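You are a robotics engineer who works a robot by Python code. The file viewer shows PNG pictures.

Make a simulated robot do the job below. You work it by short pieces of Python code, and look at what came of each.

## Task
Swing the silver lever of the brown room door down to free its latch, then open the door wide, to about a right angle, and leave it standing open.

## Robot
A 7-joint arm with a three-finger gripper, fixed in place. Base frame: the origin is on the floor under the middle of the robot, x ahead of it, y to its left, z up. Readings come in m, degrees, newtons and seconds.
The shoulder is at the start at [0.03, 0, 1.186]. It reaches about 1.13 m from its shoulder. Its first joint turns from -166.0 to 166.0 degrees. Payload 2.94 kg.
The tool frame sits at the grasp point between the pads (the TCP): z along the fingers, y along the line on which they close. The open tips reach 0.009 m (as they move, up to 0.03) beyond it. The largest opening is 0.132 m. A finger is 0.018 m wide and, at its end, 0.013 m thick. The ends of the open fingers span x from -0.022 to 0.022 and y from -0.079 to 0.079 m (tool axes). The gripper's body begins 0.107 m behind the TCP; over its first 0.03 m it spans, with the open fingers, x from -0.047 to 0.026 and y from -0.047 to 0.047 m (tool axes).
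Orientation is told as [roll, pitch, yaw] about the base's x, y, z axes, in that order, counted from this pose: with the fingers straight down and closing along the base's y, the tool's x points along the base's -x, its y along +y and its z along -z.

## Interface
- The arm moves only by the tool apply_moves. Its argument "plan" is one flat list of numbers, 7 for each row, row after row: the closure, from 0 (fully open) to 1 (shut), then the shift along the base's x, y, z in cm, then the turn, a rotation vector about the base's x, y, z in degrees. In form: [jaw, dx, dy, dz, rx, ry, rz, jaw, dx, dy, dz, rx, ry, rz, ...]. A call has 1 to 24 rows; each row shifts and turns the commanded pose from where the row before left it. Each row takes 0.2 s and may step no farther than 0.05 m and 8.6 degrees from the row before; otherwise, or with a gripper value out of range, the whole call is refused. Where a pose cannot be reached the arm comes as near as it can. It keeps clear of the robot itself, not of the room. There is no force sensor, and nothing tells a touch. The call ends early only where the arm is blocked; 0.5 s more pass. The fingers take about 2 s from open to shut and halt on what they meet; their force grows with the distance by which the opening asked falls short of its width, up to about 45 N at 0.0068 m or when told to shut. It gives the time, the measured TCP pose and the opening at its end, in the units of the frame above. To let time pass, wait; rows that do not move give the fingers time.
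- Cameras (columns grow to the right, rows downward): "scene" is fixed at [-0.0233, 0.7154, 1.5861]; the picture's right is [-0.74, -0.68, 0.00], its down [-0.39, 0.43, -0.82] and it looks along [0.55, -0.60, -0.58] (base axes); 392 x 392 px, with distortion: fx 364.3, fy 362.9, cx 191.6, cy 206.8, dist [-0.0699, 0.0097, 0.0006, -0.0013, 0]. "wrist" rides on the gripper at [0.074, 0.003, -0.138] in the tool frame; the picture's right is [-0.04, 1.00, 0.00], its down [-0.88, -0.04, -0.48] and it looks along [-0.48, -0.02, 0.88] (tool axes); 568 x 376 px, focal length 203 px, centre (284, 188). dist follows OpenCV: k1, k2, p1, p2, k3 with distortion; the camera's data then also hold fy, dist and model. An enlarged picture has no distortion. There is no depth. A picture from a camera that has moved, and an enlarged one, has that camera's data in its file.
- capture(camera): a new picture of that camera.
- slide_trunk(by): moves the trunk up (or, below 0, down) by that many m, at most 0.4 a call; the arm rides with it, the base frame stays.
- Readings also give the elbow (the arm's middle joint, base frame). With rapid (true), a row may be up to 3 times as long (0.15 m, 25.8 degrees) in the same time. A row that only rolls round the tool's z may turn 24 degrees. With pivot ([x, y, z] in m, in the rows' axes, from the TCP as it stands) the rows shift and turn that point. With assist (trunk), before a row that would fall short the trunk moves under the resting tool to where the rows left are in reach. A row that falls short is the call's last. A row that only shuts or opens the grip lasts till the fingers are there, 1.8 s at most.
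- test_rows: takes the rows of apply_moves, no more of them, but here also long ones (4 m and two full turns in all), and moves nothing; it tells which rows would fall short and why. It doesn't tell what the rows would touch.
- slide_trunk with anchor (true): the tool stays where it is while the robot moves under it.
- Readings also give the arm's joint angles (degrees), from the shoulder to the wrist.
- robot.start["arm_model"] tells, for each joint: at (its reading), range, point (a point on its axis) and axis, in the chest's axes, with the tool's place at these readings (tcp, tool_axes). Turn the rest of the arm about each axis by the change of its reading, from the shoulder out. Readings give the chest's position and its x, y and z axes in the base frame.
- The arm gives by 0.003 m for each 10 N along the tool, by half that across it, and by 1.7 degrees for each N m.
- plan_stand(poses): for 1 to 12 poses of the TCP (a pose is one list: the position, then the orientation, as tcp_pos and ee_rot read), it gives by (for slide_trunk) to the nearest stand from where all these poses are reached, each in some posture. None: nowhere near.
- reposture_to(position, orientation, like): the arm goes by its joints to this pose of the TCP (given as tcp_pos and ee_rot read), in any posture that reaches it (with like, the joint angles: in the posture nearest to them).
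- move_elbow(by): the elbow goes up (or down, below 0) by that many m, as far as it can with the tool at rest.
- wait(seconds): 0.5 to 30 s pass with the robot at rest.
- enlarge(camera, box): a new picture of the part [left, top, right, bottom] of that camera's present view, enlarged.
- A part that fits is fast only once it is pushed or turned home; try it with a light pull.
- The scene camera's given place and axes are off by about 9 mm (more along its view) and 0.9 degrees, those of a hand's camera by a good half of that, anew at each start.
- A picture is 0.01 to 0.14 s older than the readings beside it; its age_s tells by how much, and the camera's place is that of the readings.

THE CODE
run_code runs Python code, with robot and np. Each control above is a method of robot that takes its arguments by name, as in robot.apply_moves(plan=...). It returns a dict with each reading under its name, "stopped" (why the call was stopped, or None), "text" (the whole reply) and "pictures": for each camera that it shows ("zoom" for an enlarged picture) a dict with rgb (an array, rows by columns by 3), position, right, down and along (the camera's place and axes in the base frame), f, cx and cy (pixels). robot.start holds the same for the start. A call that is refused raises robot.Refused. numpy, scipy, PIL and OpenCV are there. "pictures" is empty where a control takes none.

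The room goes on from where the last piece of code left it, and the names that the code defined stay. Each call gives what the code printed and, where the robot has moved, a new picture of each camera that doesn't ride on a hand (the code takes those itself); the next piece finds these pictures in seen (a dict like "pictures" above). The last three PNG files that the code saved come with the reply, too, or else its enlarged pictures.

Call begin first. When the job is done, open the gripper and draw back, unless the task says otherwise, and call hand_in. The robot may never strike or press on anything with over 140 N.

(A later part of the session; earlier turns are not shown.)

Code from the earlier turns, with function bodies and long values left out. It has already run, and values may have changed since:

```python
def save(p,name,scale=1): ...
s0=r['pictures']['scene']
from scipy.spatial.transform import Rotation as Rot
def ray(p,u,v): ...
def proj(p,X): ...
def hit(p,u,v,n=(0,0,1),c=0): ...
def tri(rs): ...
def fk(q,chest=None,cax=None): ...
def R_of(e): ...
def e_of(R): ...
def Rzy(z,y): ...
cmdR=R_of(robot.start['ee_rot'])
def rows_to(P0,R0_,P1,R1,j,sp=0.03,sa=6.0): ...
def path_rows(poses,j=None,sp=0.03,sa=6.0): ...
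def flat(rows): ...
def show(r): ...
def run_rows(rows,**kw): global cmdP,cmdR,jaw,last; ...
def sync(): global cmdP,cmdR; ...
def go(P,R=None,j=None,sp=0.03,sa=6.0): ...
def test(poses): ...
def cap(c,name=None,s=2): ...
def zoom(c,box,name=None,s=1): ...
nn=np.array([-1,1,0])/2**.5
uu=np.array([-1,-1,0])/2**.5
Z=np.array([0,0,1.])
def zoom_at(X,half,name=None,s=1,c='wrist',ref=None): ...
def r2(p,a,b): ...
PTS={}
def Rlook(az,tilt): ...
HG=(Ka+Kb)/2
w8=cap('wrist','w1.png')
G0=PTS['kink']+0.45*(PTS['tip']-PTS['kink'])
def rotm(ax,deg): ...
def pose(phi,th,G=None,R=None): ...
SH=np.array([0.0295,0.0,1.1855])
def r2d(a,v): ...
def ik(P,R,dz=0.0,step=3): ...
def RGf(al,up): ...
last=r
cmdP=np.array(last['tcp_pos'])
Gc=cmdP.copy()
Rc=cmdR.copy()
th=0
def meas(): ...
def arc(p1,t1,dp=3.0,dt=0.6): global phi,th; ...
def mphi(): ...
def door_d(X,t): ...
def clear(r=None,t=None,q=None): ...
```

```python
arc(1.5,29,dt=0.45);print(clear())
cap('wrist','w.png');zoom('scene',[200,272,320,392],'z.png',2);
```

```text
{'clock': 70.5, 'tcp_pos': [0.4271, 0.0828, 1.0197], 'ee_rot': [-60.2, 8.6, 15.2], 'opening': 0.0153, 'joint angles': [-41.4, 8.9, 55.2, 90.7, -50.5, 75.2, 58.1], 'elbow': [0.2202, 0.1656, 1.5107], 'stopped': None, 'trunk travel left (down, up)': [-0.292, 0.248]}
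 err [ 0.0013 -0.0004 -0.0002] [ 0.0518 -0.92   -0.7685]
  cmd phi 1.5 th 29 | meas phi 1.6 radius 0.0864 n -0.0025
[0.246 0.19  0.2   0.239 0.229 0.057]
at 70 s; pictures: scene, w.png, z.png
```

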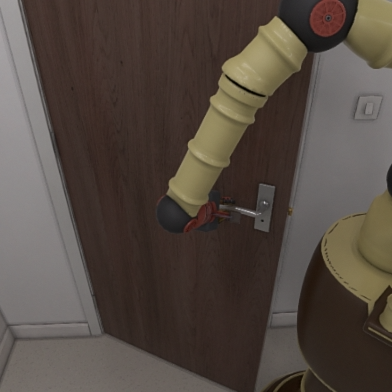

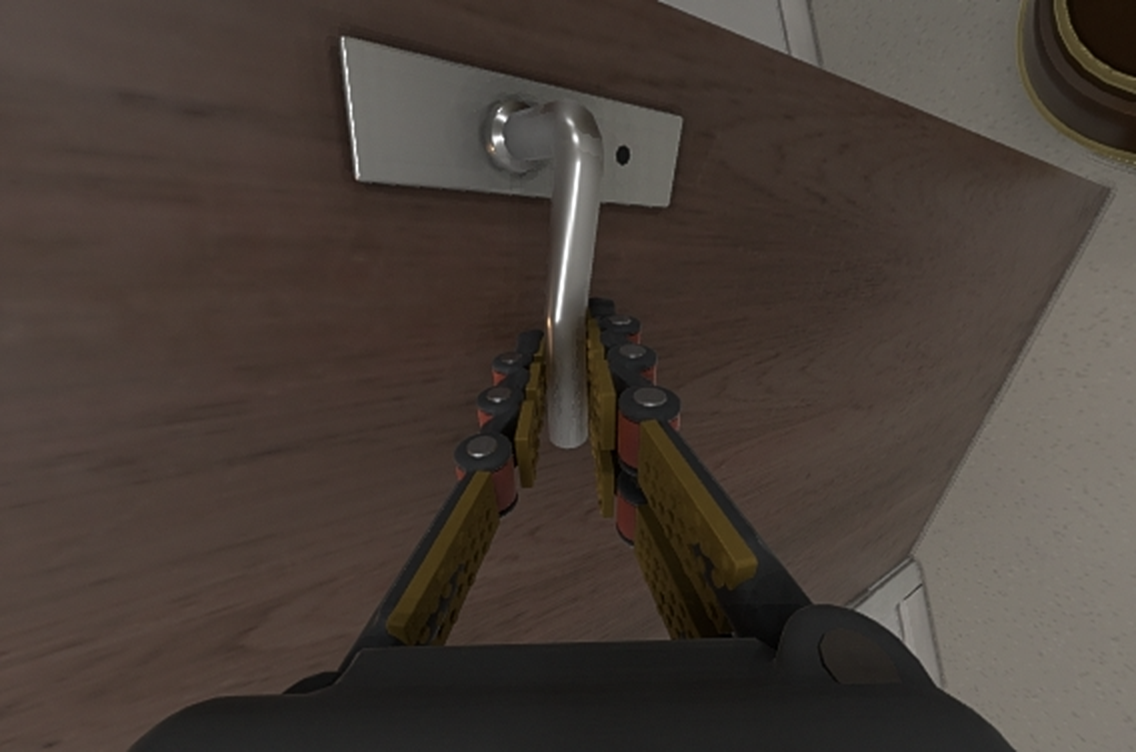

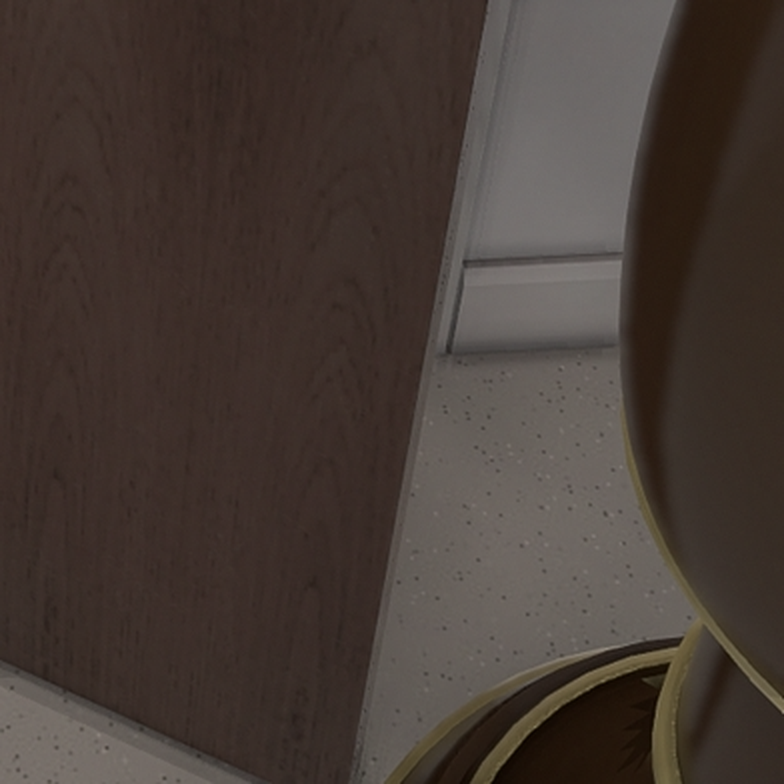

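```python
print(np.linalg.norm(hit(cap('wrist'),1111/2,188/2,c=0.008)[:2]))
arc(1.5,36,dt=0.4);print(clear())
cap('wrist','w.png')
def dzn(): return last['chest position'][2]-1.1844
def near(P,R,q):
    s=ik(P,R,dzn(),2);return min(s,key=lambda x:np.abs(x[1]-q).max())[1] if s else None
for t in(38,40,42,44):
    q=near(*pose(1.5,t,Gc,Rc),last['joint angles']);print(t,q,clear(t=t,q=q))
```

```text
0.3032247781961891
{'clock': 74.5, 'tcp_pos': [0.4163, 0.1604, 1.0212], 'ee_rot': [-60.3, 8.1, 8.1], 'opening': 0.0153, 'joint angles': [-46.7, 17.0, 50.7, 81.5, -39.8, 83.1, 58.8], 'elbow': [0.2263, 0.2096, 1.4883], 'stopped': None, 'trunk travel left (down, up)': [-0.292, 0.248]}
 err [0.001  0.0003 0.0013] [-0.085  -1.4285 -0.8541]
  cmd phi 1.5 th 36 | meas phi 0.6 radius 0.0863 n -0.0016
[0.204 0.128 0.143 0.203 0.23  0.059]
38 [-47.6728  22.2775  45.7609  79.9616 -37.2495  85.0697  57.4278] [0.189 0.111 0.13  0.197 0.233 0.061]
40 [-48.5901  24.916   44.3899  76.6942 -34.8093  87.6212  57.5369] [0.182 0.094 0.113 0.186 0.233 0.061]
42 [-49.3687  27.8924  42.5088  73.5988 -32.5369  90.1689  57.7546] [0.175 0.079 0.096 0.175 0.233 0.061]
44 [-50.0212  31.2228  40.0493  70.7278 -30.4101  92.7077  58.0721] [0.17  0.063 0.079 0.164 0.233 0.061]
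at 74 s; pictures: scene, w.png
```

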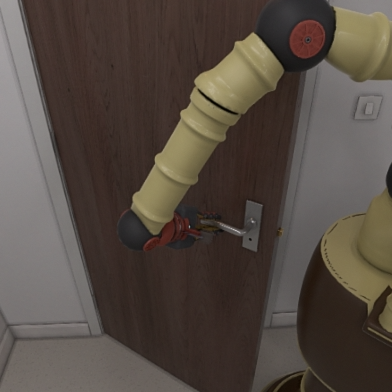

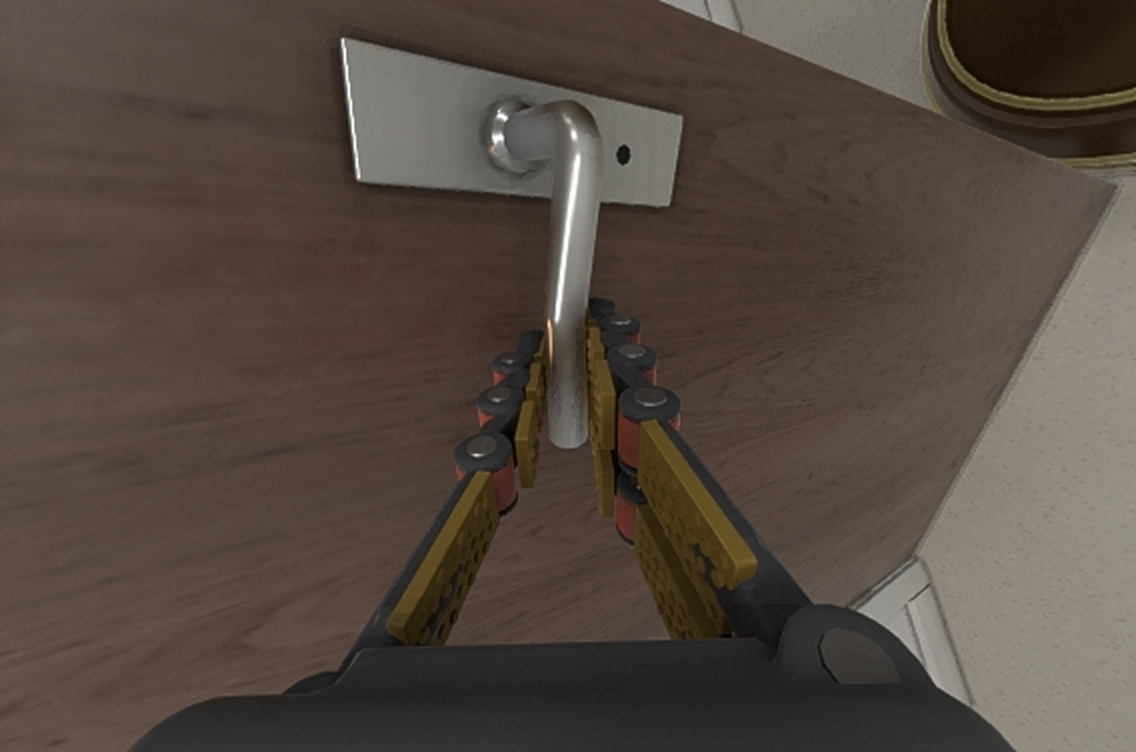

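```python
arc(0.5,39,dt=0.3);print(clear())
run_rows([[0.55,0,0,0,0,0,0]]*2)
robot.wait(seconds=1.0)
wa=cap('wrist','w1.png')
go(cmdP-cmdR[:,2]*0.08,sp=0.012);print(clear())
robot.wait(seconds=2)
wb=cap('wrist','w.png')
def dpt(X,t): return HG+rotm(Z,-t)@(X-HG)
print([proj(wb,dpt(PTS['key'],t))*2 for t in(38,39,40)])
```

```text
{'clock': 76.7, 'tcp_pos': [0.4134, 0.1917, 1.021], 'ee_rot': [-60.1, 7.4, 5.4], 'opening': 0.0153, 'joint angles': [-48.2, 20.3, 48.7, 77.6, -36.4, 86.1, 59.6], 'elbow': [0.2316, 0.2236, 1.4799], 'stopped': None, 'trunk travel left (down, up)': [-0.292, 0.248]}
 err [-0.0003 -0.0016 -0.0004] [ 0.0107 -1.1044 -0.5862]
  cmd phi 0.5 th 39 | meas phi 0.8 radius 0.0848 n -0.0033
[0.195 0.103 0.116 0.184 0.227 0.056]
{'clock': 78.8, 'tcp_pos': [0.4148, 0.1922, 1.0223], 'ee_rot': [-60.1, 9.0, 6.1], 'opening': 0.0589, 'joint angles': [-48.2, 20.5, 48.4, 77.6, -36.4, 86.4, 57.7], 'elbow': [0.2316, 0.2236, 1.4799], 'stopped': None, 'trunk travel left (down, up)': [-0.292, 0.248]}
 err [ 0.0011 -0.0011  0.0009] [-0.151   0.4868  0.1152]
{'clock': 81.7, 'tcp_pos': [0.4127, 0.2617, 1.063], 'ee_rot': [-60.1, 9.0, 6.1], 'opening': 0.0589, 'joint angles': [-52.6, 23.8, 43.2, 71.7, -32.9, 94.2, 55.5], 'elbow': [0.2189, 0.2505, 1.4844], 'stopped': None, 'trunk travel left (down, up)': [-0.292, 0.248]}
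 err [ 0.0003 -0.0011  0.002 ] [-0.151   0.4868  0.1152]
[0.191 0.123 0.143 0.224 0.297 0.126]
[array([606.7627, 153.8076]), array([617.9821, 153.0811]), array([630.0191, 152.7005])]
at 84 s; pictures: scene, w1.png, w.png
```

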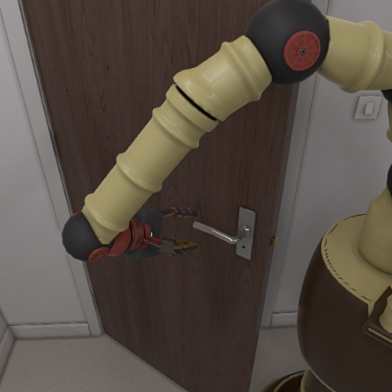

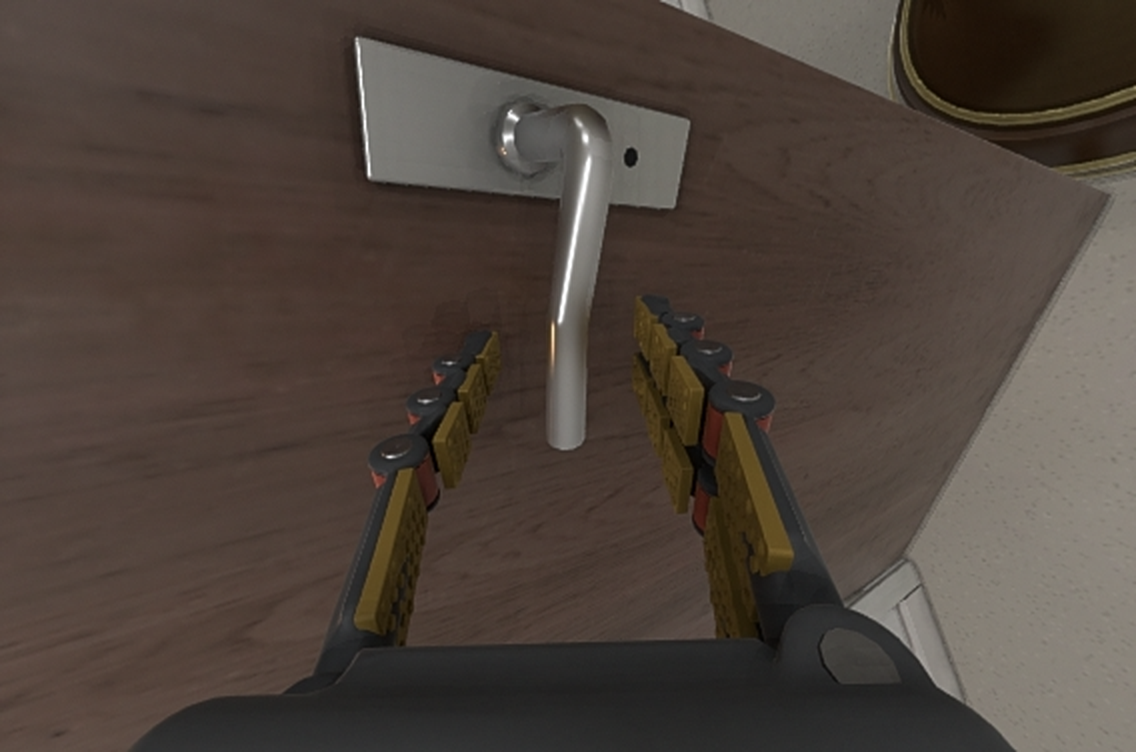

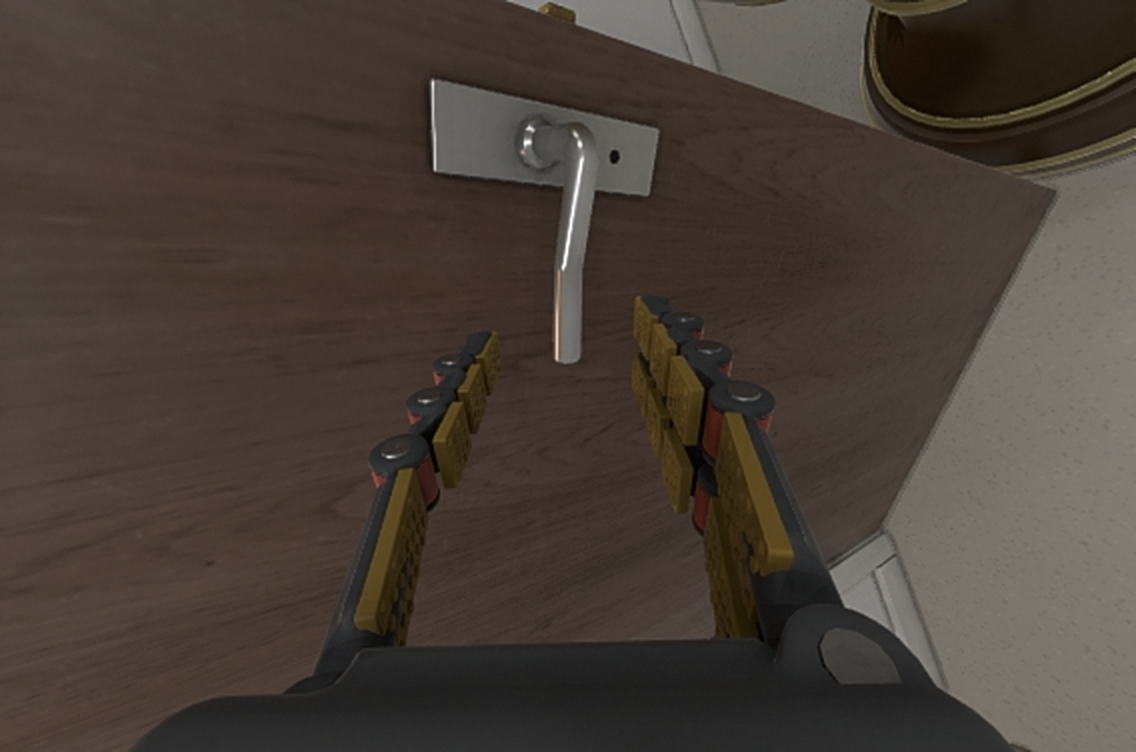

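```python
th=38.7
print('mast',tri([ray(w8,606/2,505/2),ray(s0,1150/3,990/3)]))
def pol(az,r,z): return np.array([SH[0]+r*np.cos(np.radians(az)),r*np.sin(np.radians(az)),z])
def Rdown(az): # camera on the counter-clockwise side
    return Rzy(-Z,[np.cos(np.radians(az)),np.sin(np.radians(az)),0])
wp=[(pol(58,0.50,1.22),Rdown(58)),(pol(58,0.30,1.40),Rdown(58)),(pol(58,0.125,1.48),Rdown(58))]+[(pol(a,0.125,1.48),Rdown(a)) for a in range(48,-33,-10)]+[(pol(-32,0.30,1.40),Rdown(-32))]
q=np.array(last['joint angles'])
P,R=cmdP,cmdR
for x in path_rows(wp,sp=0.06,sa=15):
    P=P+np.array(x[1:4])/100;R=Rot.from_rotvec(x[4:],degrees=True).as_matrix()@R
    q=near(P,R,q);print(P,np.round(q),clear(q=q))
test(wp)
```

```text
mast (array([-0.0133,  0.1914,  1.0228]), [np.float64(0.008329000867252754), np.float64(0.008329000867252514)])
[0.3888 0.295  1.0928] [-53.  18.  42.  72. -24.  91.  61.] [0.205 0.128 0.138 0.217 0.316 0.169]
[0.3652 0.3273 1.1246] [-54.  11.  43.  73. -16.  87.  67.] [0.226 0.13  0.131 0.194 0.319 0.204]
[0.3416 0.3595 1.1564] [-54.   5.  39.  78. -10.  81.  74.] [0.242 0.136 0.133 0.171 0.317 0.239]
[0.318  0.3918 1.1882] [-56.  -2.  39.  82.  -4.  74.  81.] [0.257 0.156 0.139 0.153 0.313 0.274]
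[0.2945 0.424  1.22  ] [-58. -12.  43.  83.  -0.  66.  90.] [0.257 0.188 0.148 0.149 0.309 0.308]
[0.2733 0.3901 1.256 ] [-58. -19.  44.  85.  -0.  70.  90.] [0.257 0.218 0.15  0.148 0.278 0.277]
[0.2521 0.3562 1.292 ] [-58. -25.  41.  89.  -0.  74.  90.] [0.257 0.248 0.165 0.148 0.246 0.246]
[0.2309 0.3223 1.328 ] [-58. -28.  36.  94.  -0.  78.  90.] [0.257 0.281 0.189 0.148 0.216 0.215]
[0.2097 0.2883 1.364 ] [-58. -35.  37.  93.   0.  84.  90.] [0.257 0.316 0.216 0.148 0.189 0.188]
[0.1885 0.2544 1.4   ] [-58. -40.  37.  93.  -0.  90.  90.] [0.257 0.348 0.243 0.148 0.167 0.166]
[0.1653 0.2173 1.42  ] [-58. -44.  34.  96.  -0.  94.  90.] [0.257 0.383 0.275 0.148 0.152 0.151]
[0.1421 0.1802 1.44  ] [-58. -46.  28. 100.  -0.  98.  90.] [0.257 0.39  0.308 0.148 0.148 0.148]
[0.1189 0.1431 1.46  ] [-58. -53.  31.  98.  -0. 104.  90.] [0.257 0.405 0.34  0.158 0.158 0.157]
[0.0957 0.106  1.48  ] [-58. -58.  32.  96.  -0. 110.  90.] [0.257 0.415 0.37  0.177 0.177 0.177]
[0.1131 0.0929 1.48  ] [-48. -63.  41.  90.  -0. 112.  90.] [0.257 0.437 0.377 0.161 0.161 0.161]
[0.128 0.077 1.48 ] [-38. -67.  49.  84.  -0. 114.  90.] [0.257 0.453 0.381 0.148 0.148 0.148]
[0.1399 0.0587 1.48  ] [-28. -67.  49.  84.  -0. 114.  90.] [0.257 0.459 0.386 0.138 0.138 0.138]
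[0.1484 0.0386 1.48  ] [-18. -67.  49.  84.  -0. 114.  90.] [0.257 0.462 0.388 0.132 0.132 0.132]
[0.1533 0.0174 1.48  ] [ -8. -67.  49.  84.  -0. 114.  90.] [0.257 0.461 0.388 0.134 0.134 0.134]
[ 0.1544 -0.0044  1.48  ] [  2. -67.  49.  84.  -0. 114.  90.] [0.257 0.457 0.385 0.142 0.142 0.142]
[ 0.1518 -0.026   1.48  ] [ 12. -67.  49.  84.  -0. 114.  90.] [0.257 0.449 0.379 0.156 0.156 0.156]
[ 0.1454 -0.0468  1.48  ] [ 22. -67.  49.  84.  -0. 114.  90.] [0.257 0.435 0.37  0.174 0.174 0.174]
[ 0.1355 -0.0662  1.48  ] [ 32. -67.  49.  84.  -0. 114.  90.] [0.257 0.417 0.357 0.194 0.194 0.194]
[ 0.1726 -0.0894  1.46  ] [ 32. -62.  48.  86.  -0. 108.  90.] [0.257 0.41  0.331 0.187 0.187 0.188]
[ 0.2097 -0.1126  1.44  ] [ 32. -60.  53.  83.  -0. 104.  90.] [0.257 0.395 0.301 0.187 0.191 0.191]
[ 0.2468 -0.1358  1.42  ] [ 32. -56.  57.  80.  -0. 100.  90.] [0.257 0.366 0.271 0.187 0.204 0.204]
[ 0.2839 -0.159   1.4   ] [ 32. -52.  59.  77.  -0.  96.  90.] [0.257 0.337 0.243 0.187 0.225 0.225]
every row is in reach
at 84 s; pictures: scene
```

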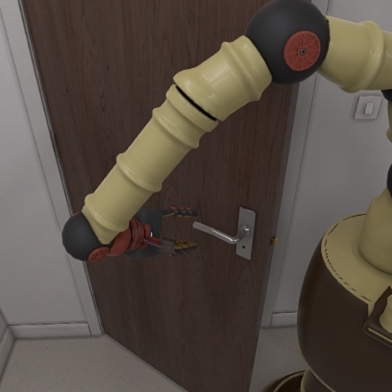

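```python
for w in [(58,0.50,1.22),(57,0.30,1.40),(52,0.20,1.45),(42,0.125,1.48)]:
    r=go(pol(*w),Rdown(w[0]),sp=0.025,sa=5);print(clear())
    if r['stopped'] or np.linalg.norm(np.array(r['tcp_pos'])-cmdP)>0.01: print(r['text']);break
cap('wrist','w.png');
```

```text
{'clock': 87.1, 'tcp_pos': [0.2944, 0.4226, 1.2238], 'ee_rot': [0.1, 0.1, -31.6], 'opening': 0.0589, 'joint angles': [-57.9, -12.3, 41.7, 84.2, 0.1, 66.1, 89.6], 'elbow': [0.0841, 0.0851, 1.623], 'stopped': None, 'trunk travel left (down, up)': [-0.292, 0.248]}
 err [-0.0001 -0.0014  0.0038] [0.1377 0.0323 0.3999]
[0.26  0.197 0.149 0.149 0.301 0.301]
{'clock': 90.4, 'tcp_pos': [0.1948, 0.2488, 1.4029], 'ee_rot': [0.0, -0.1, -32.7], 'opening': 0.0589, 'joint angles': [-56.6, -36.7, 30.4, 96.8, -0.1, 89.4, 89.3], 'elbow': [-0.0335, -0.0968, 1.6335], 'stopped': None, 'trunk travel left (down, up)': [-0.292, 0.248]}
 err [ 0.0019 -0.0028  0.0029] [-0.0542 -0.084   0.3   ]
[0.261 0.36  0.251 0.142 0.155 0.155]
{'clock': 92.5, 'tcp_pos': [0.154, 0.1576, 1.4541], 'ee_rot': [0.0, 0.0, -37.6], 'opening': 0.0589, 'joint angles': [-51.5, -45.8, 25.0, 100.5, 0.1, 100.3, 89.1], 'elbow': [-0.0961, -0.1585, 1.6077], 'stopped': None, 'trunk travel left (down, up)': [-0.292, 0.248]}
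 err [ 0.0014 -0.      0.0041] [0.  0.  0.4]
[0.262 0.405 0.332 0.132 0.131 0.131]
{'clock': 93.9, 'tcp_pos': [0.1229, 0.0825, 1.4809], 'ee_rot': [0.1, 0.1, -47.6], 'opening': 0.0589, 'joint angles': [-41.8, -51.9, 21.0, 102.4, 0.0, 108.4, 89.3], 'elbow': [-0.1604, -0.1693, 1.5801], 'stopped': None, 'trunk travel left (down, up)': [-0.292, 0.248]}
 err [ 0.0005 -0.0011  0.0009] [ 0.1413 -0.0069  0.3999]
[0.262 0.428 0.398 0.161 0.16  0.159]
at 94 s; pictures: scene, w.png
```

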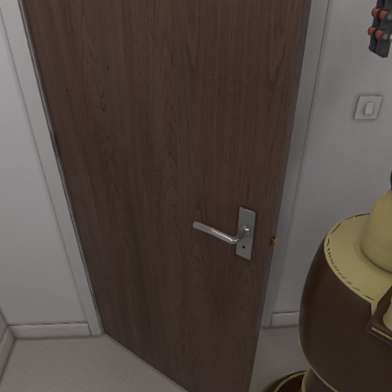

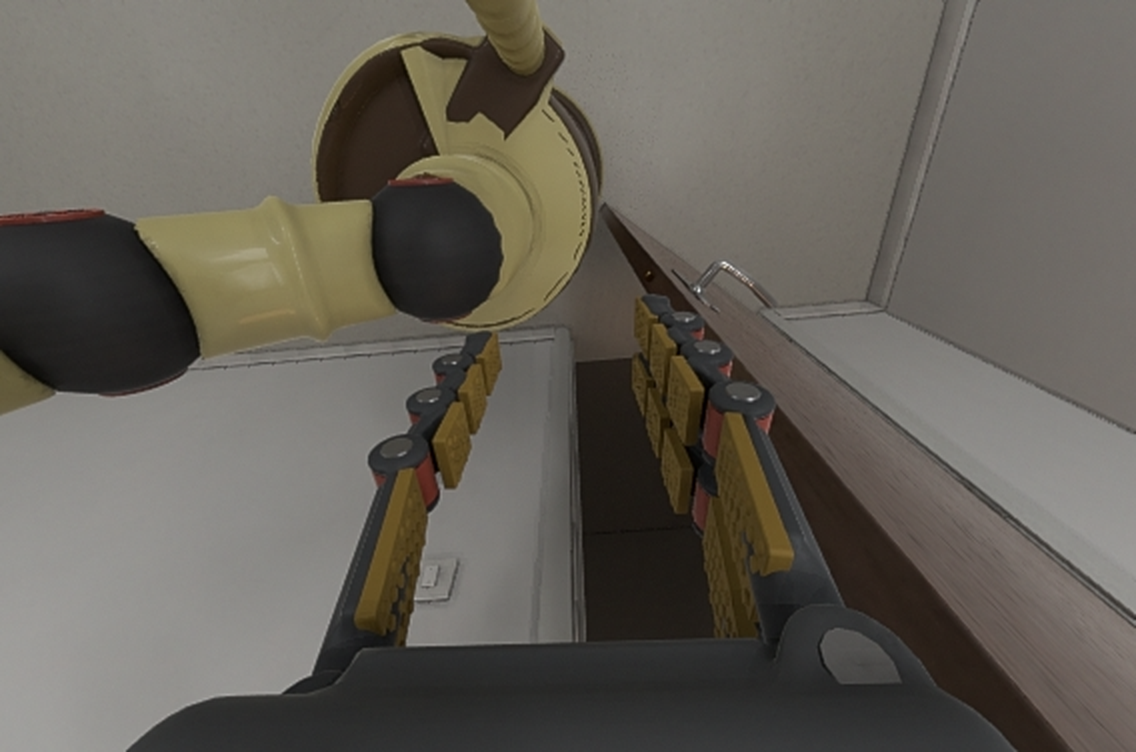

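```python
run_rows(path_rows([(pol(a,0.125,1.48),Rdown(a)) for a in np.arange(38,9,-4)]));print(clear())
cap('wrist','w1.png')
run_rows(path_rows([(pol(a,0.125,1.48),Rdown(a)) for a in np.arange(6,-31,-4)]));print(clear())
wc=cap('wrist','w.png');
```

```text
{'clock': 96.0, 'tcp_pos': [0.1515, 0.0202, 1.4817], 'ee_rot': [0.2, 0.3, -79.8], 'opening': 0.0589, 'joint angles': [-7.9, -51.6, 20.5, 102.0, 0.4, 108.8, 87.9], 'elbow': [-0.2193, -0.0329, 1.5771], 'stopped': None, 'trunk travel left (down, up)': [-0.292, 0.248]}
 err [-0.0011 -0.0015  0.0017] [ 0.3304 -0.1443  0.1995]
[0.264 0.439 0.409 0.147 0.146 0.144]
{'clock': 99.1, 'tcp_pos': [0.1352, -0.0641, 1.4806], 'ee_rot': [0.2, 0.1, -119.7], 'opening': 0.0589, 'joint angles': [32.5, -51.0, 20.1, 102.1, 0.2, 108.6, 87.3], 'elbow': [-0.1828, 0.136, 1.5798], 'stopped': None, 'trunk travel left (down, up)': [-0.288, 0.252]}
 err [-0.0026 -0.0016  0.0006] [-0.0128 -0.2232  0.2998]
[0.263 0.397 0.372 0.204 0.204 0.202]
at 99 s; pictures: scene, w1.png, w.png
```

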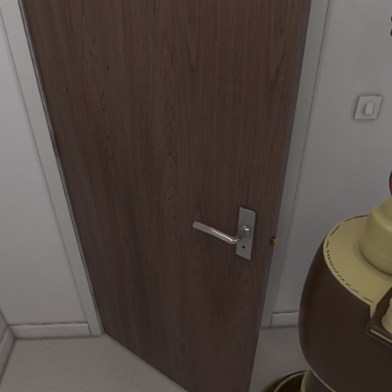

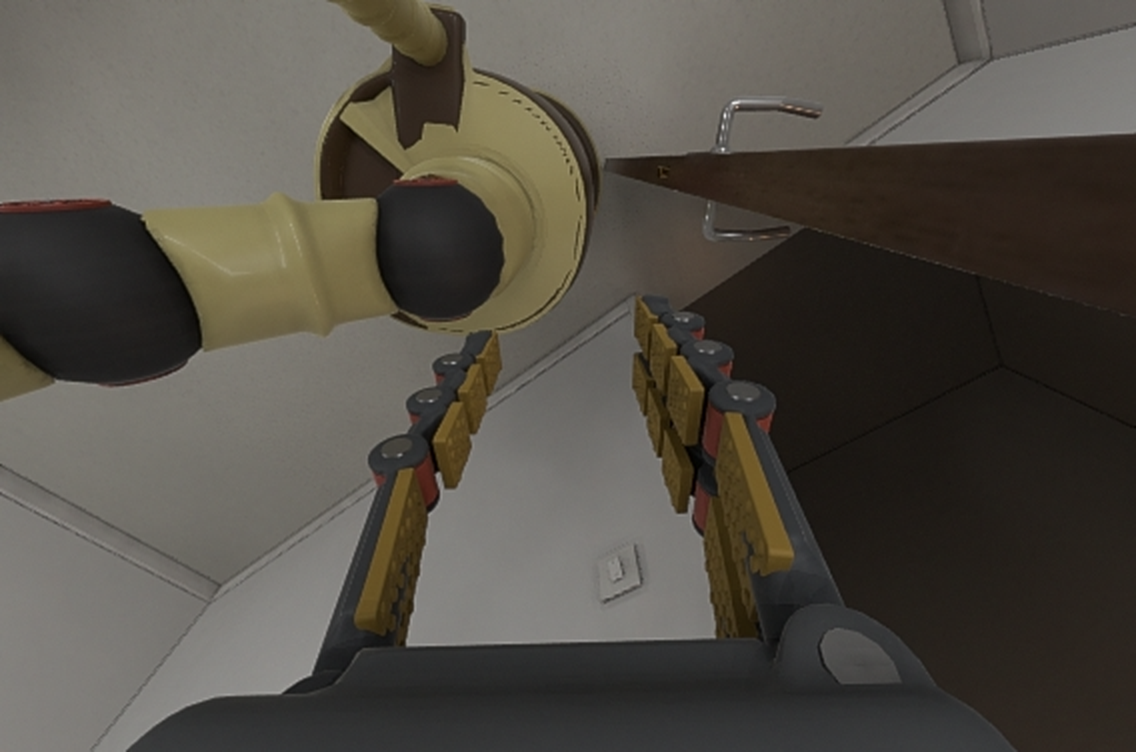

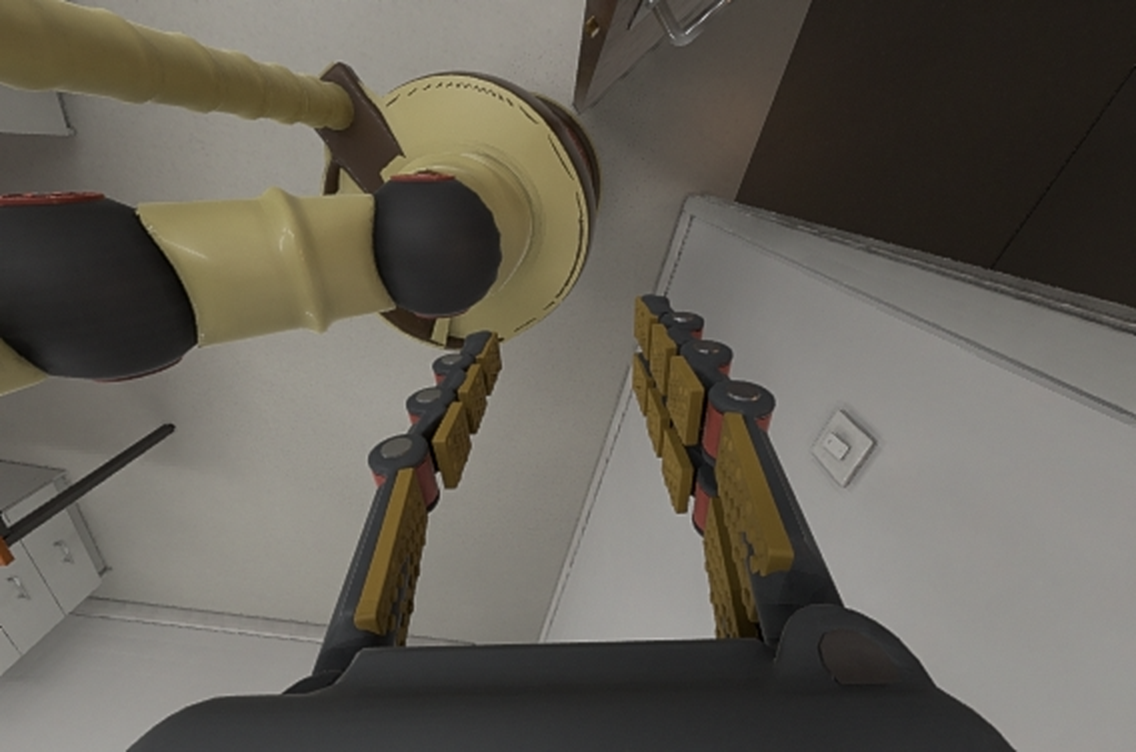

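```python
def RB_(al,up):
    z=nn*np.cos(np.radians(al))-Z*np.sin(np.radians(al))
    return rotm(nn,8)@Rzy(z,Z*up)
GB=G0-nn*((G0-HG)@nn+0.109)
def wall_d(X):
    p=np.array(X)-HG;a=p@uu;b=p@nn
    return np.hypot(max(0.77-a,0),max(b-0.012,-0.15-b,0))
def wclear(q=None):
    pts,_=fk(last['joint angles'] if q is None else q,last['chest position'],last['chest axes'])
    return round(min(wall_d(pts[i]+(pts[i+1]-pts[i])*s) for i in range(1,7) for s in np.linspace(0,1,8)),3)
for al in(35,45):
  for up in(1,-1):
    print(al,up);R=RB_(al,up)
    ps=[pose(0,38.7,GB-R[:,2]*0.08,R)]+[pose(0,t,GB,R) for t in(38.7,50,60,70,80,90)]
    for (P_,R_),t in zip(ps,(38.7,38.7,50,60,70,80,90)):
        s=[x for x in ik(P_,R_,dzn(),3) if x[1][5]>0]
        if s: m,q=max(s,key=lambda x:x[0]);print('  ',t,round(m),np.round(q),clear(t=t,q=q),wclear(q))
        else: print('  none')
```

```text
35 1
   38.7 38 [ 29.  25.  20. 105.  40.  77. -57.] [0.207 0.183 0.205 0.261 0.284 0.122] 0.079
   38.7 44 [ 23.  19.  35. 102.  46.  71. -59.] [0.211 0.163 0.177 0.221 0.218 0.056] 0.145
   50 39 [ 10.  -2.  56. 104.  67.  62. -57.] [0.33  0.263 0.263 0.269 0.22  0.057] 0.278
   60 37 [ -8.  -6.  57. 110.  94.  52. -58.] [0.442 0.344 0.313 0.278 0.221 0.058] 0.399
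   70 37 [-27.  -1.  53. 110. 125.  43. -62.] [0.573 0.413 0.349 0.279 0.222 0.059] 0.509
   80 19 [-41.  -6.  69.  87. 145.  28. -60.] [0.707 0.517 0.417 0.28  0.223 0.06 ] 0.56
  none
35 -1
   38.7 38 [ 29.  25.  20. 105.  40.  77. 123.] [0.207 0.183 0.205 0.261 0.284 0.122] 0.079
   38.7 44 [ 23.  19.  35. 102.  46.  71. 121.] [0.211 0.163 0.177 0.221 0.218 0.056] 0.145
   50 39 [ 10.  -2.  56. 104.  67.  62. 123.] [0.33  0.263 0.263 0.269 0.22  0.057] 0.278
   60 37 [ -8.  -6.  57. 110.  94.  52. 122.] [0.442 0.344 0.313 0.278 0.221 0.058] 0.399
   70 37 [-27.  -1.  53. 110. 125.  43. 118.] [0.573 0.413 0.349 0.279 0.222 0.059] 0.509
   80 19 [-41.  -6.  69.  87. 145.  28. 120.] [0.707 0.517 0.417 0.28  0.223 0.06 ] 0.56
  none
45 1
   38.7 43 [ 25.  12.  32. 100.  36.  72. -50.] [0.231 0.17  0.172 0.218 0.253 0.113] 0.118
   38.7 48 [ 19.   7.  47.  96.  41.  66. -52.] [0.242 0.15  0.151 0.186 0.196 0.056] 0.174
   50 38 [  5.  -2.  49. 109.  62.  53. -49.] [0.33  0.249 0.246 0.247 0.197 0.057] 0.304
   60 38 [-12.  -9.  55. 109.  84.  43. -44.] [0.442 0.343 0.301 0.248 0.199 0.058] 0.421
   70 38 [-29.  -1.  49. 109. 111.  32. -47.] [0.573 0.418 0.343 0.249 0.2   0.059] 0.519
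   80 37 [-42.  -0.  58.  89. 124.  18. -40.] [0.707 0.504 0.4   0.25  0.201 0.06 ] 0.561
   90 28 [-48.  10.  58.  69. 136.   5. -38.] [0.782 0.559 0.439 0.251 0.201 0.061] 0.567
45 -1
   38.7 42 [ 25.  12.  32. 100.  36.  72. 130.] [0.231 0.17  0.172 0.218 0.253 0.113] 0.118
   38.7 44 [ 19.   7.  47.  96.  41.  66. 128.] [0.242 0.15  0.151 0.186 0.196 0.056] 0.174
   50 38 [  5.  -2.  49. 109.  62.  53. 131.] [0.33  0.249 0.246 0.247 0.197 0.057] 0.304
   60 36 [-12.  -9.  55. 109.  84.  43. 136.] [0.442 0.343 0.301 0.248 0.199 0.058] 0.421
   70 38 [-29.  -1.  49. 109. 111.  32. 133.] [0.573 0.418 0.343 0.249 0.2   0.059] 0.519
   80 33 [-42.   6.  48.  96. 131.  20. 133.] [0.686 0.487 0.388 0.25  0.201 0.06 ] 0.561
   90 28 [-48.  10.  58.  69. 136.   5. 142.] [0.782 0.559 0.439 0.251 0.201 0.061] 0.567
at 99 s; pictures: none, as the robot has not moved
```

```python
RBk=RB_(42,1)
# yaw the hand 12 deg about its closing line so that the wrist lies toward the free edge
for sg in(1,-1):
    Rt=Rot.from_rotvec(RBk[:,1]*12*sg,degrees=True).as_matrix()@RBk
    if Rt[:,2]@uu<RBk[:,2]@uu: RBy=Rt
print(RBk[:,2]@uu,RBy[:,2]@uu)
Pl,Rl=pose(0,th,GB-RBy[:,2]*0.11,RBy)
Rd=Rzy(-Z,rotm(Z,-th)@nn)
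wp=[(pol(-28,0.22,1.44),Rdown(-28)),(pol(-25,0.33,1.33),Rzy(-Z,[1,0.3,0])),(pol(-20,0.36,1.25),Rd),(Pl,Rl)]
q=np.array(last['joint angles']);P,R=cmdP,cmdR
for x in path_rows(wp,sp=0.06,sa=25):
    P=P+np.array(x[1:4])/100;R=Rot.from_rotvec(x[4:],degrees=True).as_matrix()@R
    q=near(P,R,q);print(P,np.round(q),clear(q=q),wclear(q))
test(wp+[pose(0,t,GB,RBy) for t in(th,45,50,55,60,65,70,75,80,85,90,93)])
```

```text
0.09312498143425117 -0.11479833137660395
[ 0.1808 -0.0829  1.46  ] [ 29. -45.  18. 105.  -0. 102.  90.] [0.263 0.39  0.346 0.186 0.186 0.185] 0.402
[ 0.2237 -0.1033  1.44  ] [ 28. -38.  16. 107.  -0.  96.  90.] [0.263 0.375 0.311 0.183 0.184 0.184] 0.357
[ 0.2587 -0.1153  1.4033] [ 27. -37.  22. 106.  -0.  90.  76.] [0.263 0.374 0.284 0.178 0.188 0.187] 0.324
[ 0.2936 -0.1274  1.3667] [ 26. -27.  12. 113.  -0.  82.  62.] [0.263 0.347 0.254 0.175 0.198 0.198] 0.29
[ 0.3286 -0.1395  1.33  ] [ 25. -24.  15. 112.  -0.  76.  48.] [0.263 0.331 0.225 0.172 0.213 0.213] 0.257
[ 0.3384 -0.1354  1.31  ] [ 24. -18.   7. 119.  -0.  72.  30.] [0.263 0.32  0.215 0.167 0.21  0.21 ] 0.254
[ 0.3482 -0.1313  1.29  ] [ 22. -21.  17. 115.  -0.  70.  11.] [0.263 0.313 0.207 0.162 0.207 0.207] 0.251
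[ 0.358  -0.1272  1.27  ] [ 21. -23.  24. 112.  -0.  68.  -8.] [0.263 0.304 0.199 0.158 0.204 0.204] 0.248
[ 0.3678 -0.1231  1.25  ] [ 20. -30.  38. 104.   0.  68. -26.] [0.263 0.297 0.193 0.153 0.201 0.201] 0.246
[ 0.3828 -0.1051  1.2116] [ 24. -30.  49.  97.  11.  69. -33.] [0.263 0.266 0.182 0.169 0.225 0.185] 0.207
[ 0.3977 -0.0871  1.1731] [ 28. -26.  55.  93.  22.  71. -40.] [0.263 0.235 0.182 0.182 0.248 0.169] 0.171
[ 0.4127 -0.0691  1.1347] [ 31. -23.  64.  87.  32.  74. -46.] [0.263 0.213 0.191 0.194 0.267 0.152] 0.14
[ 0.4277 -0.051   1.0962] [ 33. -18.  73.  80.  41.  78. -51.] [0.263 0.201 0.196 0.213 0.28  0.136] 0.117
would fall short: row 14 (row 14: joint 3, 5 at its end (1 is at the shoulder); short by 0.058 m and 5.0 degrees; another posture of the arm reaches the last pose; with assist the robot looks for a place from which the rows are in reach)
at 99 s; pictures: scene
```

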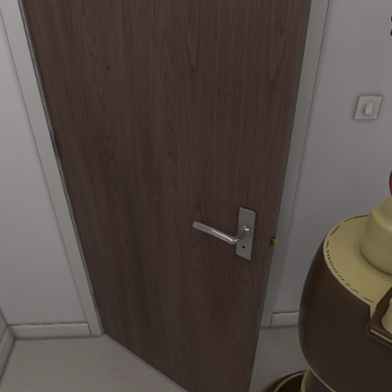

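```python
for w in wp[:3]:
    r=go(*w,sp=0.025,sa=6);print(clear(),wclear())
wd=cap('wrist','w.png')
def RBv(al,yaw):
    R=RB_(al,1);return Rot.from_rotvec(R[:,1]*yaw,degrees=True).as_matrix()@R
for al,yaw in((45,0),(48,0),(45,8),(45,-8),(40,0)):
    R=RBv(al,yaw);print(al,yaw,R[:,2]@uu)
    test([pose(0,th,GB-R[:,2]*0.10,R)]+[pose(0,t,GB,R) for t in(th,45,50,55,60,65,70,75,80,85,90,93)])
```

```text
{'clock': 101.3, 'tcp_pos': [0.2232, -0.1053, 1.4421], 'ee_rot': [0.4, 0.0, -118.0], 'opening': 0.0589, 'joint angles': [29.3, -43.2, 24.6, 100.8, 0.2, 97.6, 88.7], 'elbow': [-0.1327, 0.0907, 1.6159], 'stopped': None, 'trunk travel left (down, up)': [-0.288, 0.252]}
 err [-0.0005 -0.002   0.0021] [-0.1878 -0.3532 -0.    ]
[0.262 0.384 0.309 0.188 0.19  0.189] 0.354
{'clock': 103.5, 'tcp_pos': [0.3251, -0.1395, 1.3345], 'ee_rot': [0.2, 0.0, -73.2], 'opening': 0.0589, 'joint angles': [25.9, -33.6, 32.5, 101.3, 0.3, 79.7, 47.2], 'elbow': [-0.0508, 0.0382, 1.6346], 'stopped': None, 'trunk travel left (down, up)': [-0.288, 0.252]}
 err [-0.0035 -0.      0.0045] [ 0.0576 -0.1915  0.1008]
[0.261 0.332 0.228 0.176 0.218 0.217] 0.255
{'clock': 106.8, 'tcp_pos': [0.3677, -0.1248, 1.2521], 'ee_rot': [0.1, 0.3, 6.6], 'opening': 0.0589, 'joint angles': [20.6, -29.7, 37.1, 103.6, 0.1, 69.1, -27.3], 'elbow': [-0.0081, 0.0139, 1.6323], 'stopped': None, 'trunk travel left (down, up)': [-0.288, 0.252]}
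 err [-0.0001 -0.0017  0.0021] [0.0657 0.3093 0.2997]
[0.261 0.296 0.193 0.157 0.207 0.206] 0.241
45 0 0.09841024344762224
every row is in reach
48 0 0.10342576982411561
every row is in reach
45 8 0.23527119963176424
every row is in reach
45 -8 -0.040366156185235015
every row is in reach
40 0 0.0894587448987838
every row is in reach
at 107 s; pictures: scene, w.png
```

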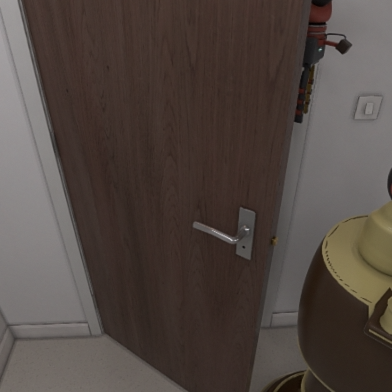

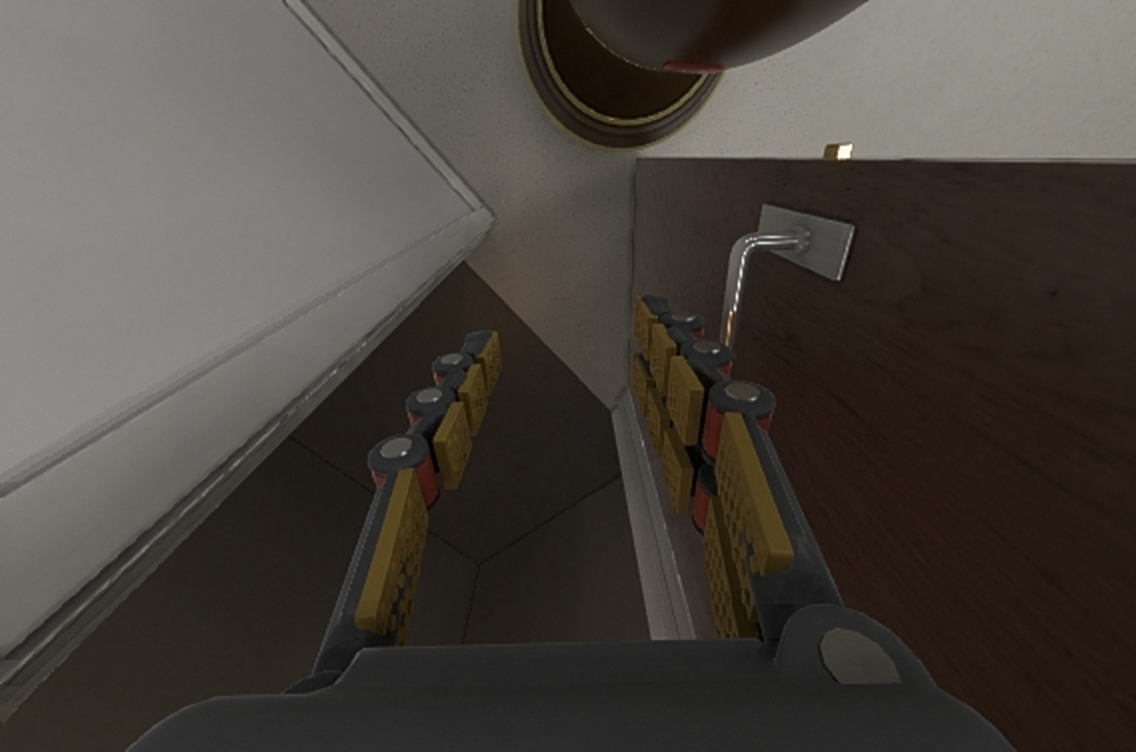

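```python
RBk=RBv(44,0)
Pl,Rl=pose(0,th,GB-RBk[:,2]*0.08,RBk)
go(Pl,Rl,j=0.6,sp=0.015,sa=4);print(clear(),wclear())
we=cap('wrist','w.png');print(proj(we,dpt(GB,th))*2,proj(we,last['tcp_pos'])*2)
```

```text
{'clock': 110.9, 'tcp_pos': [0.4466, -0.0304, 1.0779], 'ee_rot': [46.0, 7.7, 6.7], 'opening': 0.0527, 'joint angles': [25.2, 3.4, 46.7, 89.9, 35.2, 76.5, -48.9], 'elbow': [0.2202, -0.0915, 1.5574], 'stopped': None, 'trunk travel left (down, up)': [-0.288, 0.252]}
 err [ 0.0012 -0.0039  0.0011] [ 0.034  -0.2981  0.4   ]
[0.248 0.171 0.172 0.216 0.259 0.117] 0.111
[571.2727 306.4492] [567.4833 378.3463]
at 111 s; pictures: scene, w.png
```

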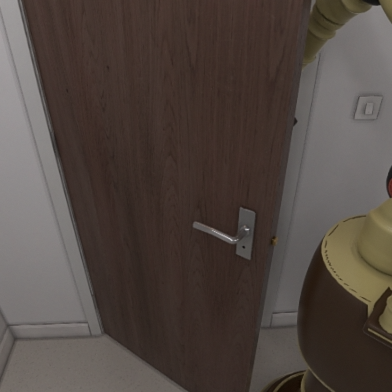

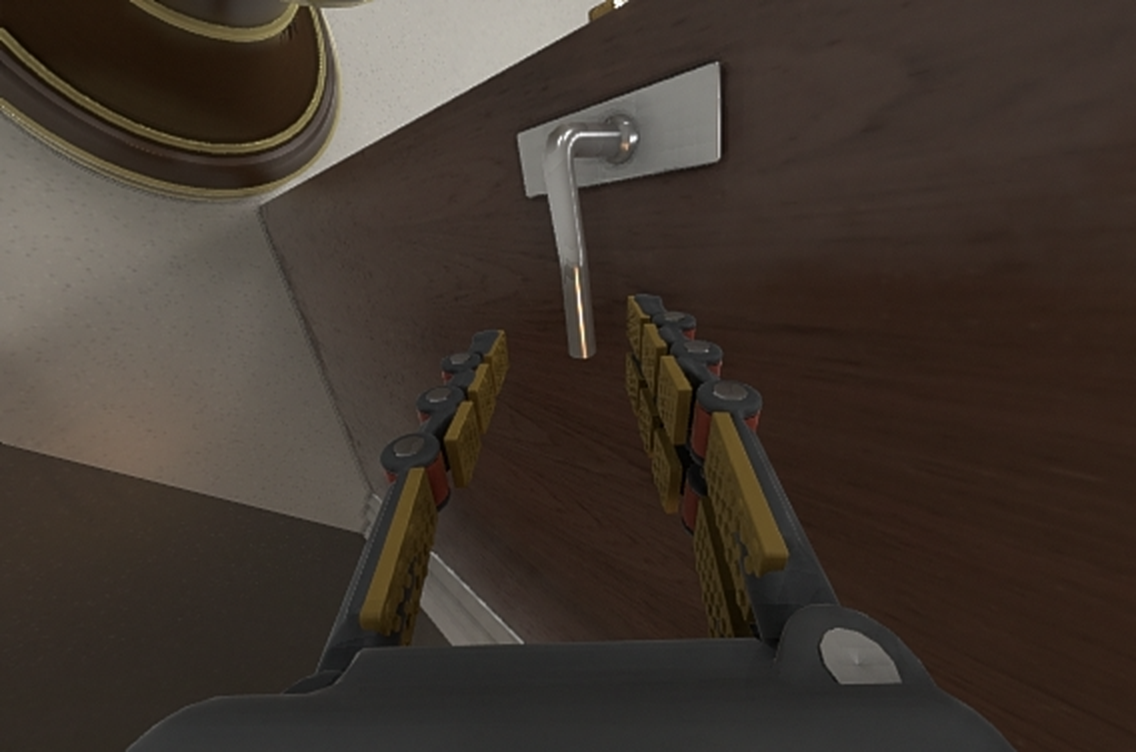

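```python
def loc(X,t): p=rotm(Z,t)@(X-HG);return np.array([p@uu,p@nn,p[2]])
kb=hit(we,574/2-.25,264/2-.25,Z,1.0235);tb=hit(we,582/2-.25,353/2-.25,Z,1.0160)
print(loc(kb,th),loc(tb,th),loc(PTS['kink'],0),loc(PTS['tip'],0))
print('plate',loc(hit(we,719/2,63/2,Z,1.0796),th),loc(hit(we,720/2,160/2,Z,1.0796),th))
print('tri',tri([r2(we,719,63),r2(wd,853,224)]),loc(tri([r2(we,719,63),r2(wd,853,224)])[0],th),loc(tri([r2(we,720,160),r2(wd,840,279)])[0],th))
Gb=kb+0.45*(tb-kb);xb=(kb-tb)/np.linalg.norm(kb-tb)
zb=Rl[:,2]-xb*(Rl[:,2]@xb);zb/=np.linalg.norm(zb);Rb=np.column_stack([xb,np.cross(zb,xb),zb])
print(Gb,Rot.from_matrix(Rb@Rl.T).as_rotvec(degrees=True))
cmdP=np.array(last['tcp_pos'])
go(Gb-zb*0.035,Rb,sp=0.012,sa=2);print(clear(),wclear())
wf=cap('wrist','w.png');print(proj(wf,kb)*2,proj(wf,tb)*2,proj(wf,last['tcp_pos'])*2)
```

```text
[ 0.6563 -0.1047  1.0235] [ 0.6015 -0.0999  1.016 ] [0.658  0.0547 1.0253] [0.603  0.0494 1.0174]
plate [ 0.7362 -0.0511  1.0796] [ 0.6963 -0.0492  1.0796]
tri (array([0.3205, 0.0795, 1.0771]), [np.float64(0.0008227539436996232), np.float64(0.0008227539436999492)]) [ 0.7381 -0.0474  1.0771] [ 0.6976 -0.0458  1.0772]
[0.4324 0.0364 1.0201] [ 0.6064 -0.1381  4.965 ]
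{'clock': 112.4, 'tcp_pos': [0.4387, 0.0144, 1.0448], 'ee_rot': [46.9, 7.4, 11.7], 'opening': 0.0527, 'joint angles': [20.3, 5.0, 48.9, 90.4, 36.7, 73.5, -51.8], 'elbow': [0.2416, -0.0798, 1.5389], 'stopped': None, 'trunk travel left (down, up)': [-0.288, 0.252]}
 err [-0.0019  0.0023  0.0008] [ 0.3816 -0.3004  0.3131]
[0.242 0.153 0.154 0.194 0.216 0.074] 0.154
[563.4411 290.1047] [568.041  399.9936] [571.3032 374.9496]
at 112 s; pictures: scene, w.png
```

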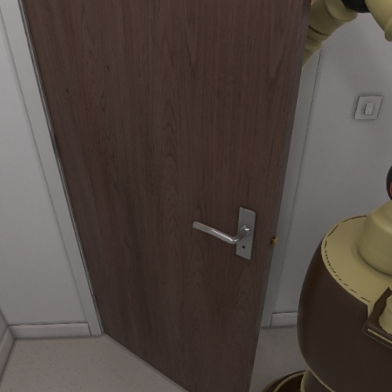

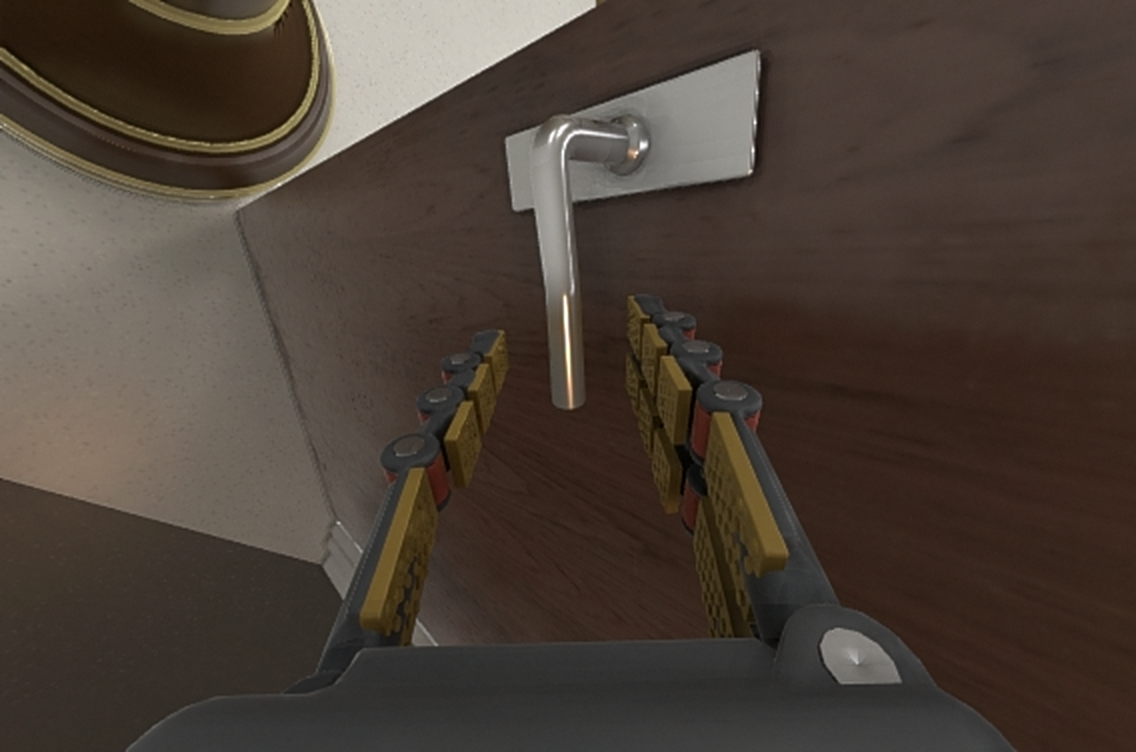

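```python
cmdP=np.array(last['tcp_pos'])
go(Gb-zb*0.002+Rb[:,1]*0.0005,Rb,sp=0.008)
cap('wrist','w1.png')
run_rows([[1,0,0,0,0,0,0]]*2)
wg=cap('wrist','w.png')
th0=th;Gc=HG+rotm(Z,th)@(cmdP-HG);Rc=rotm(Z,th)@cmdR
test([pose(0,t,Gc,Rc) for t in(42,45,50,55,60,65,70,75,80,85,90,93)])
```

```text
{'clock': 113.8, 'tcp_pos': [0.433, 0.0348, 1.024], 'ee_rot': [46.9, 7.4, 11.7], 'opening': 0.0527, 'joint angles': [18.3, 5.3, 50.7, 91.5, 38.7, 70.3, -52.9], 'elbow': [0.2489, -0.071, 1.5344], 'stopped': None, 'trunk travel left (down, up)': [-0.288, 0.252]}
 err [ 0.0002 -0.0006  0.0022] [ 0.3816 -0.3004  0.3131]
{'clock': 115.3, 'tcp_pos': [0.4335, 0.0347, 1.0242], 'ee_rot': [47.0, 7.6, 11.6], 'opening': 0.015, 'joint angles': [18.3, 5.4, 50.6, 91.4, 38.6, 70.5, -52.6], 'elbow': [0.2486, -0.0719, 1.5307], 'stopped': None, 'trunk travel left (down, up)': [-0.288, 0.252]}
 err [ 0.0007 -0.0007  0.0024] [ 0.4386 -0.085   0.1992]
every row is in reach
at 115 s; pictures: scene, w1.png, w.png
```

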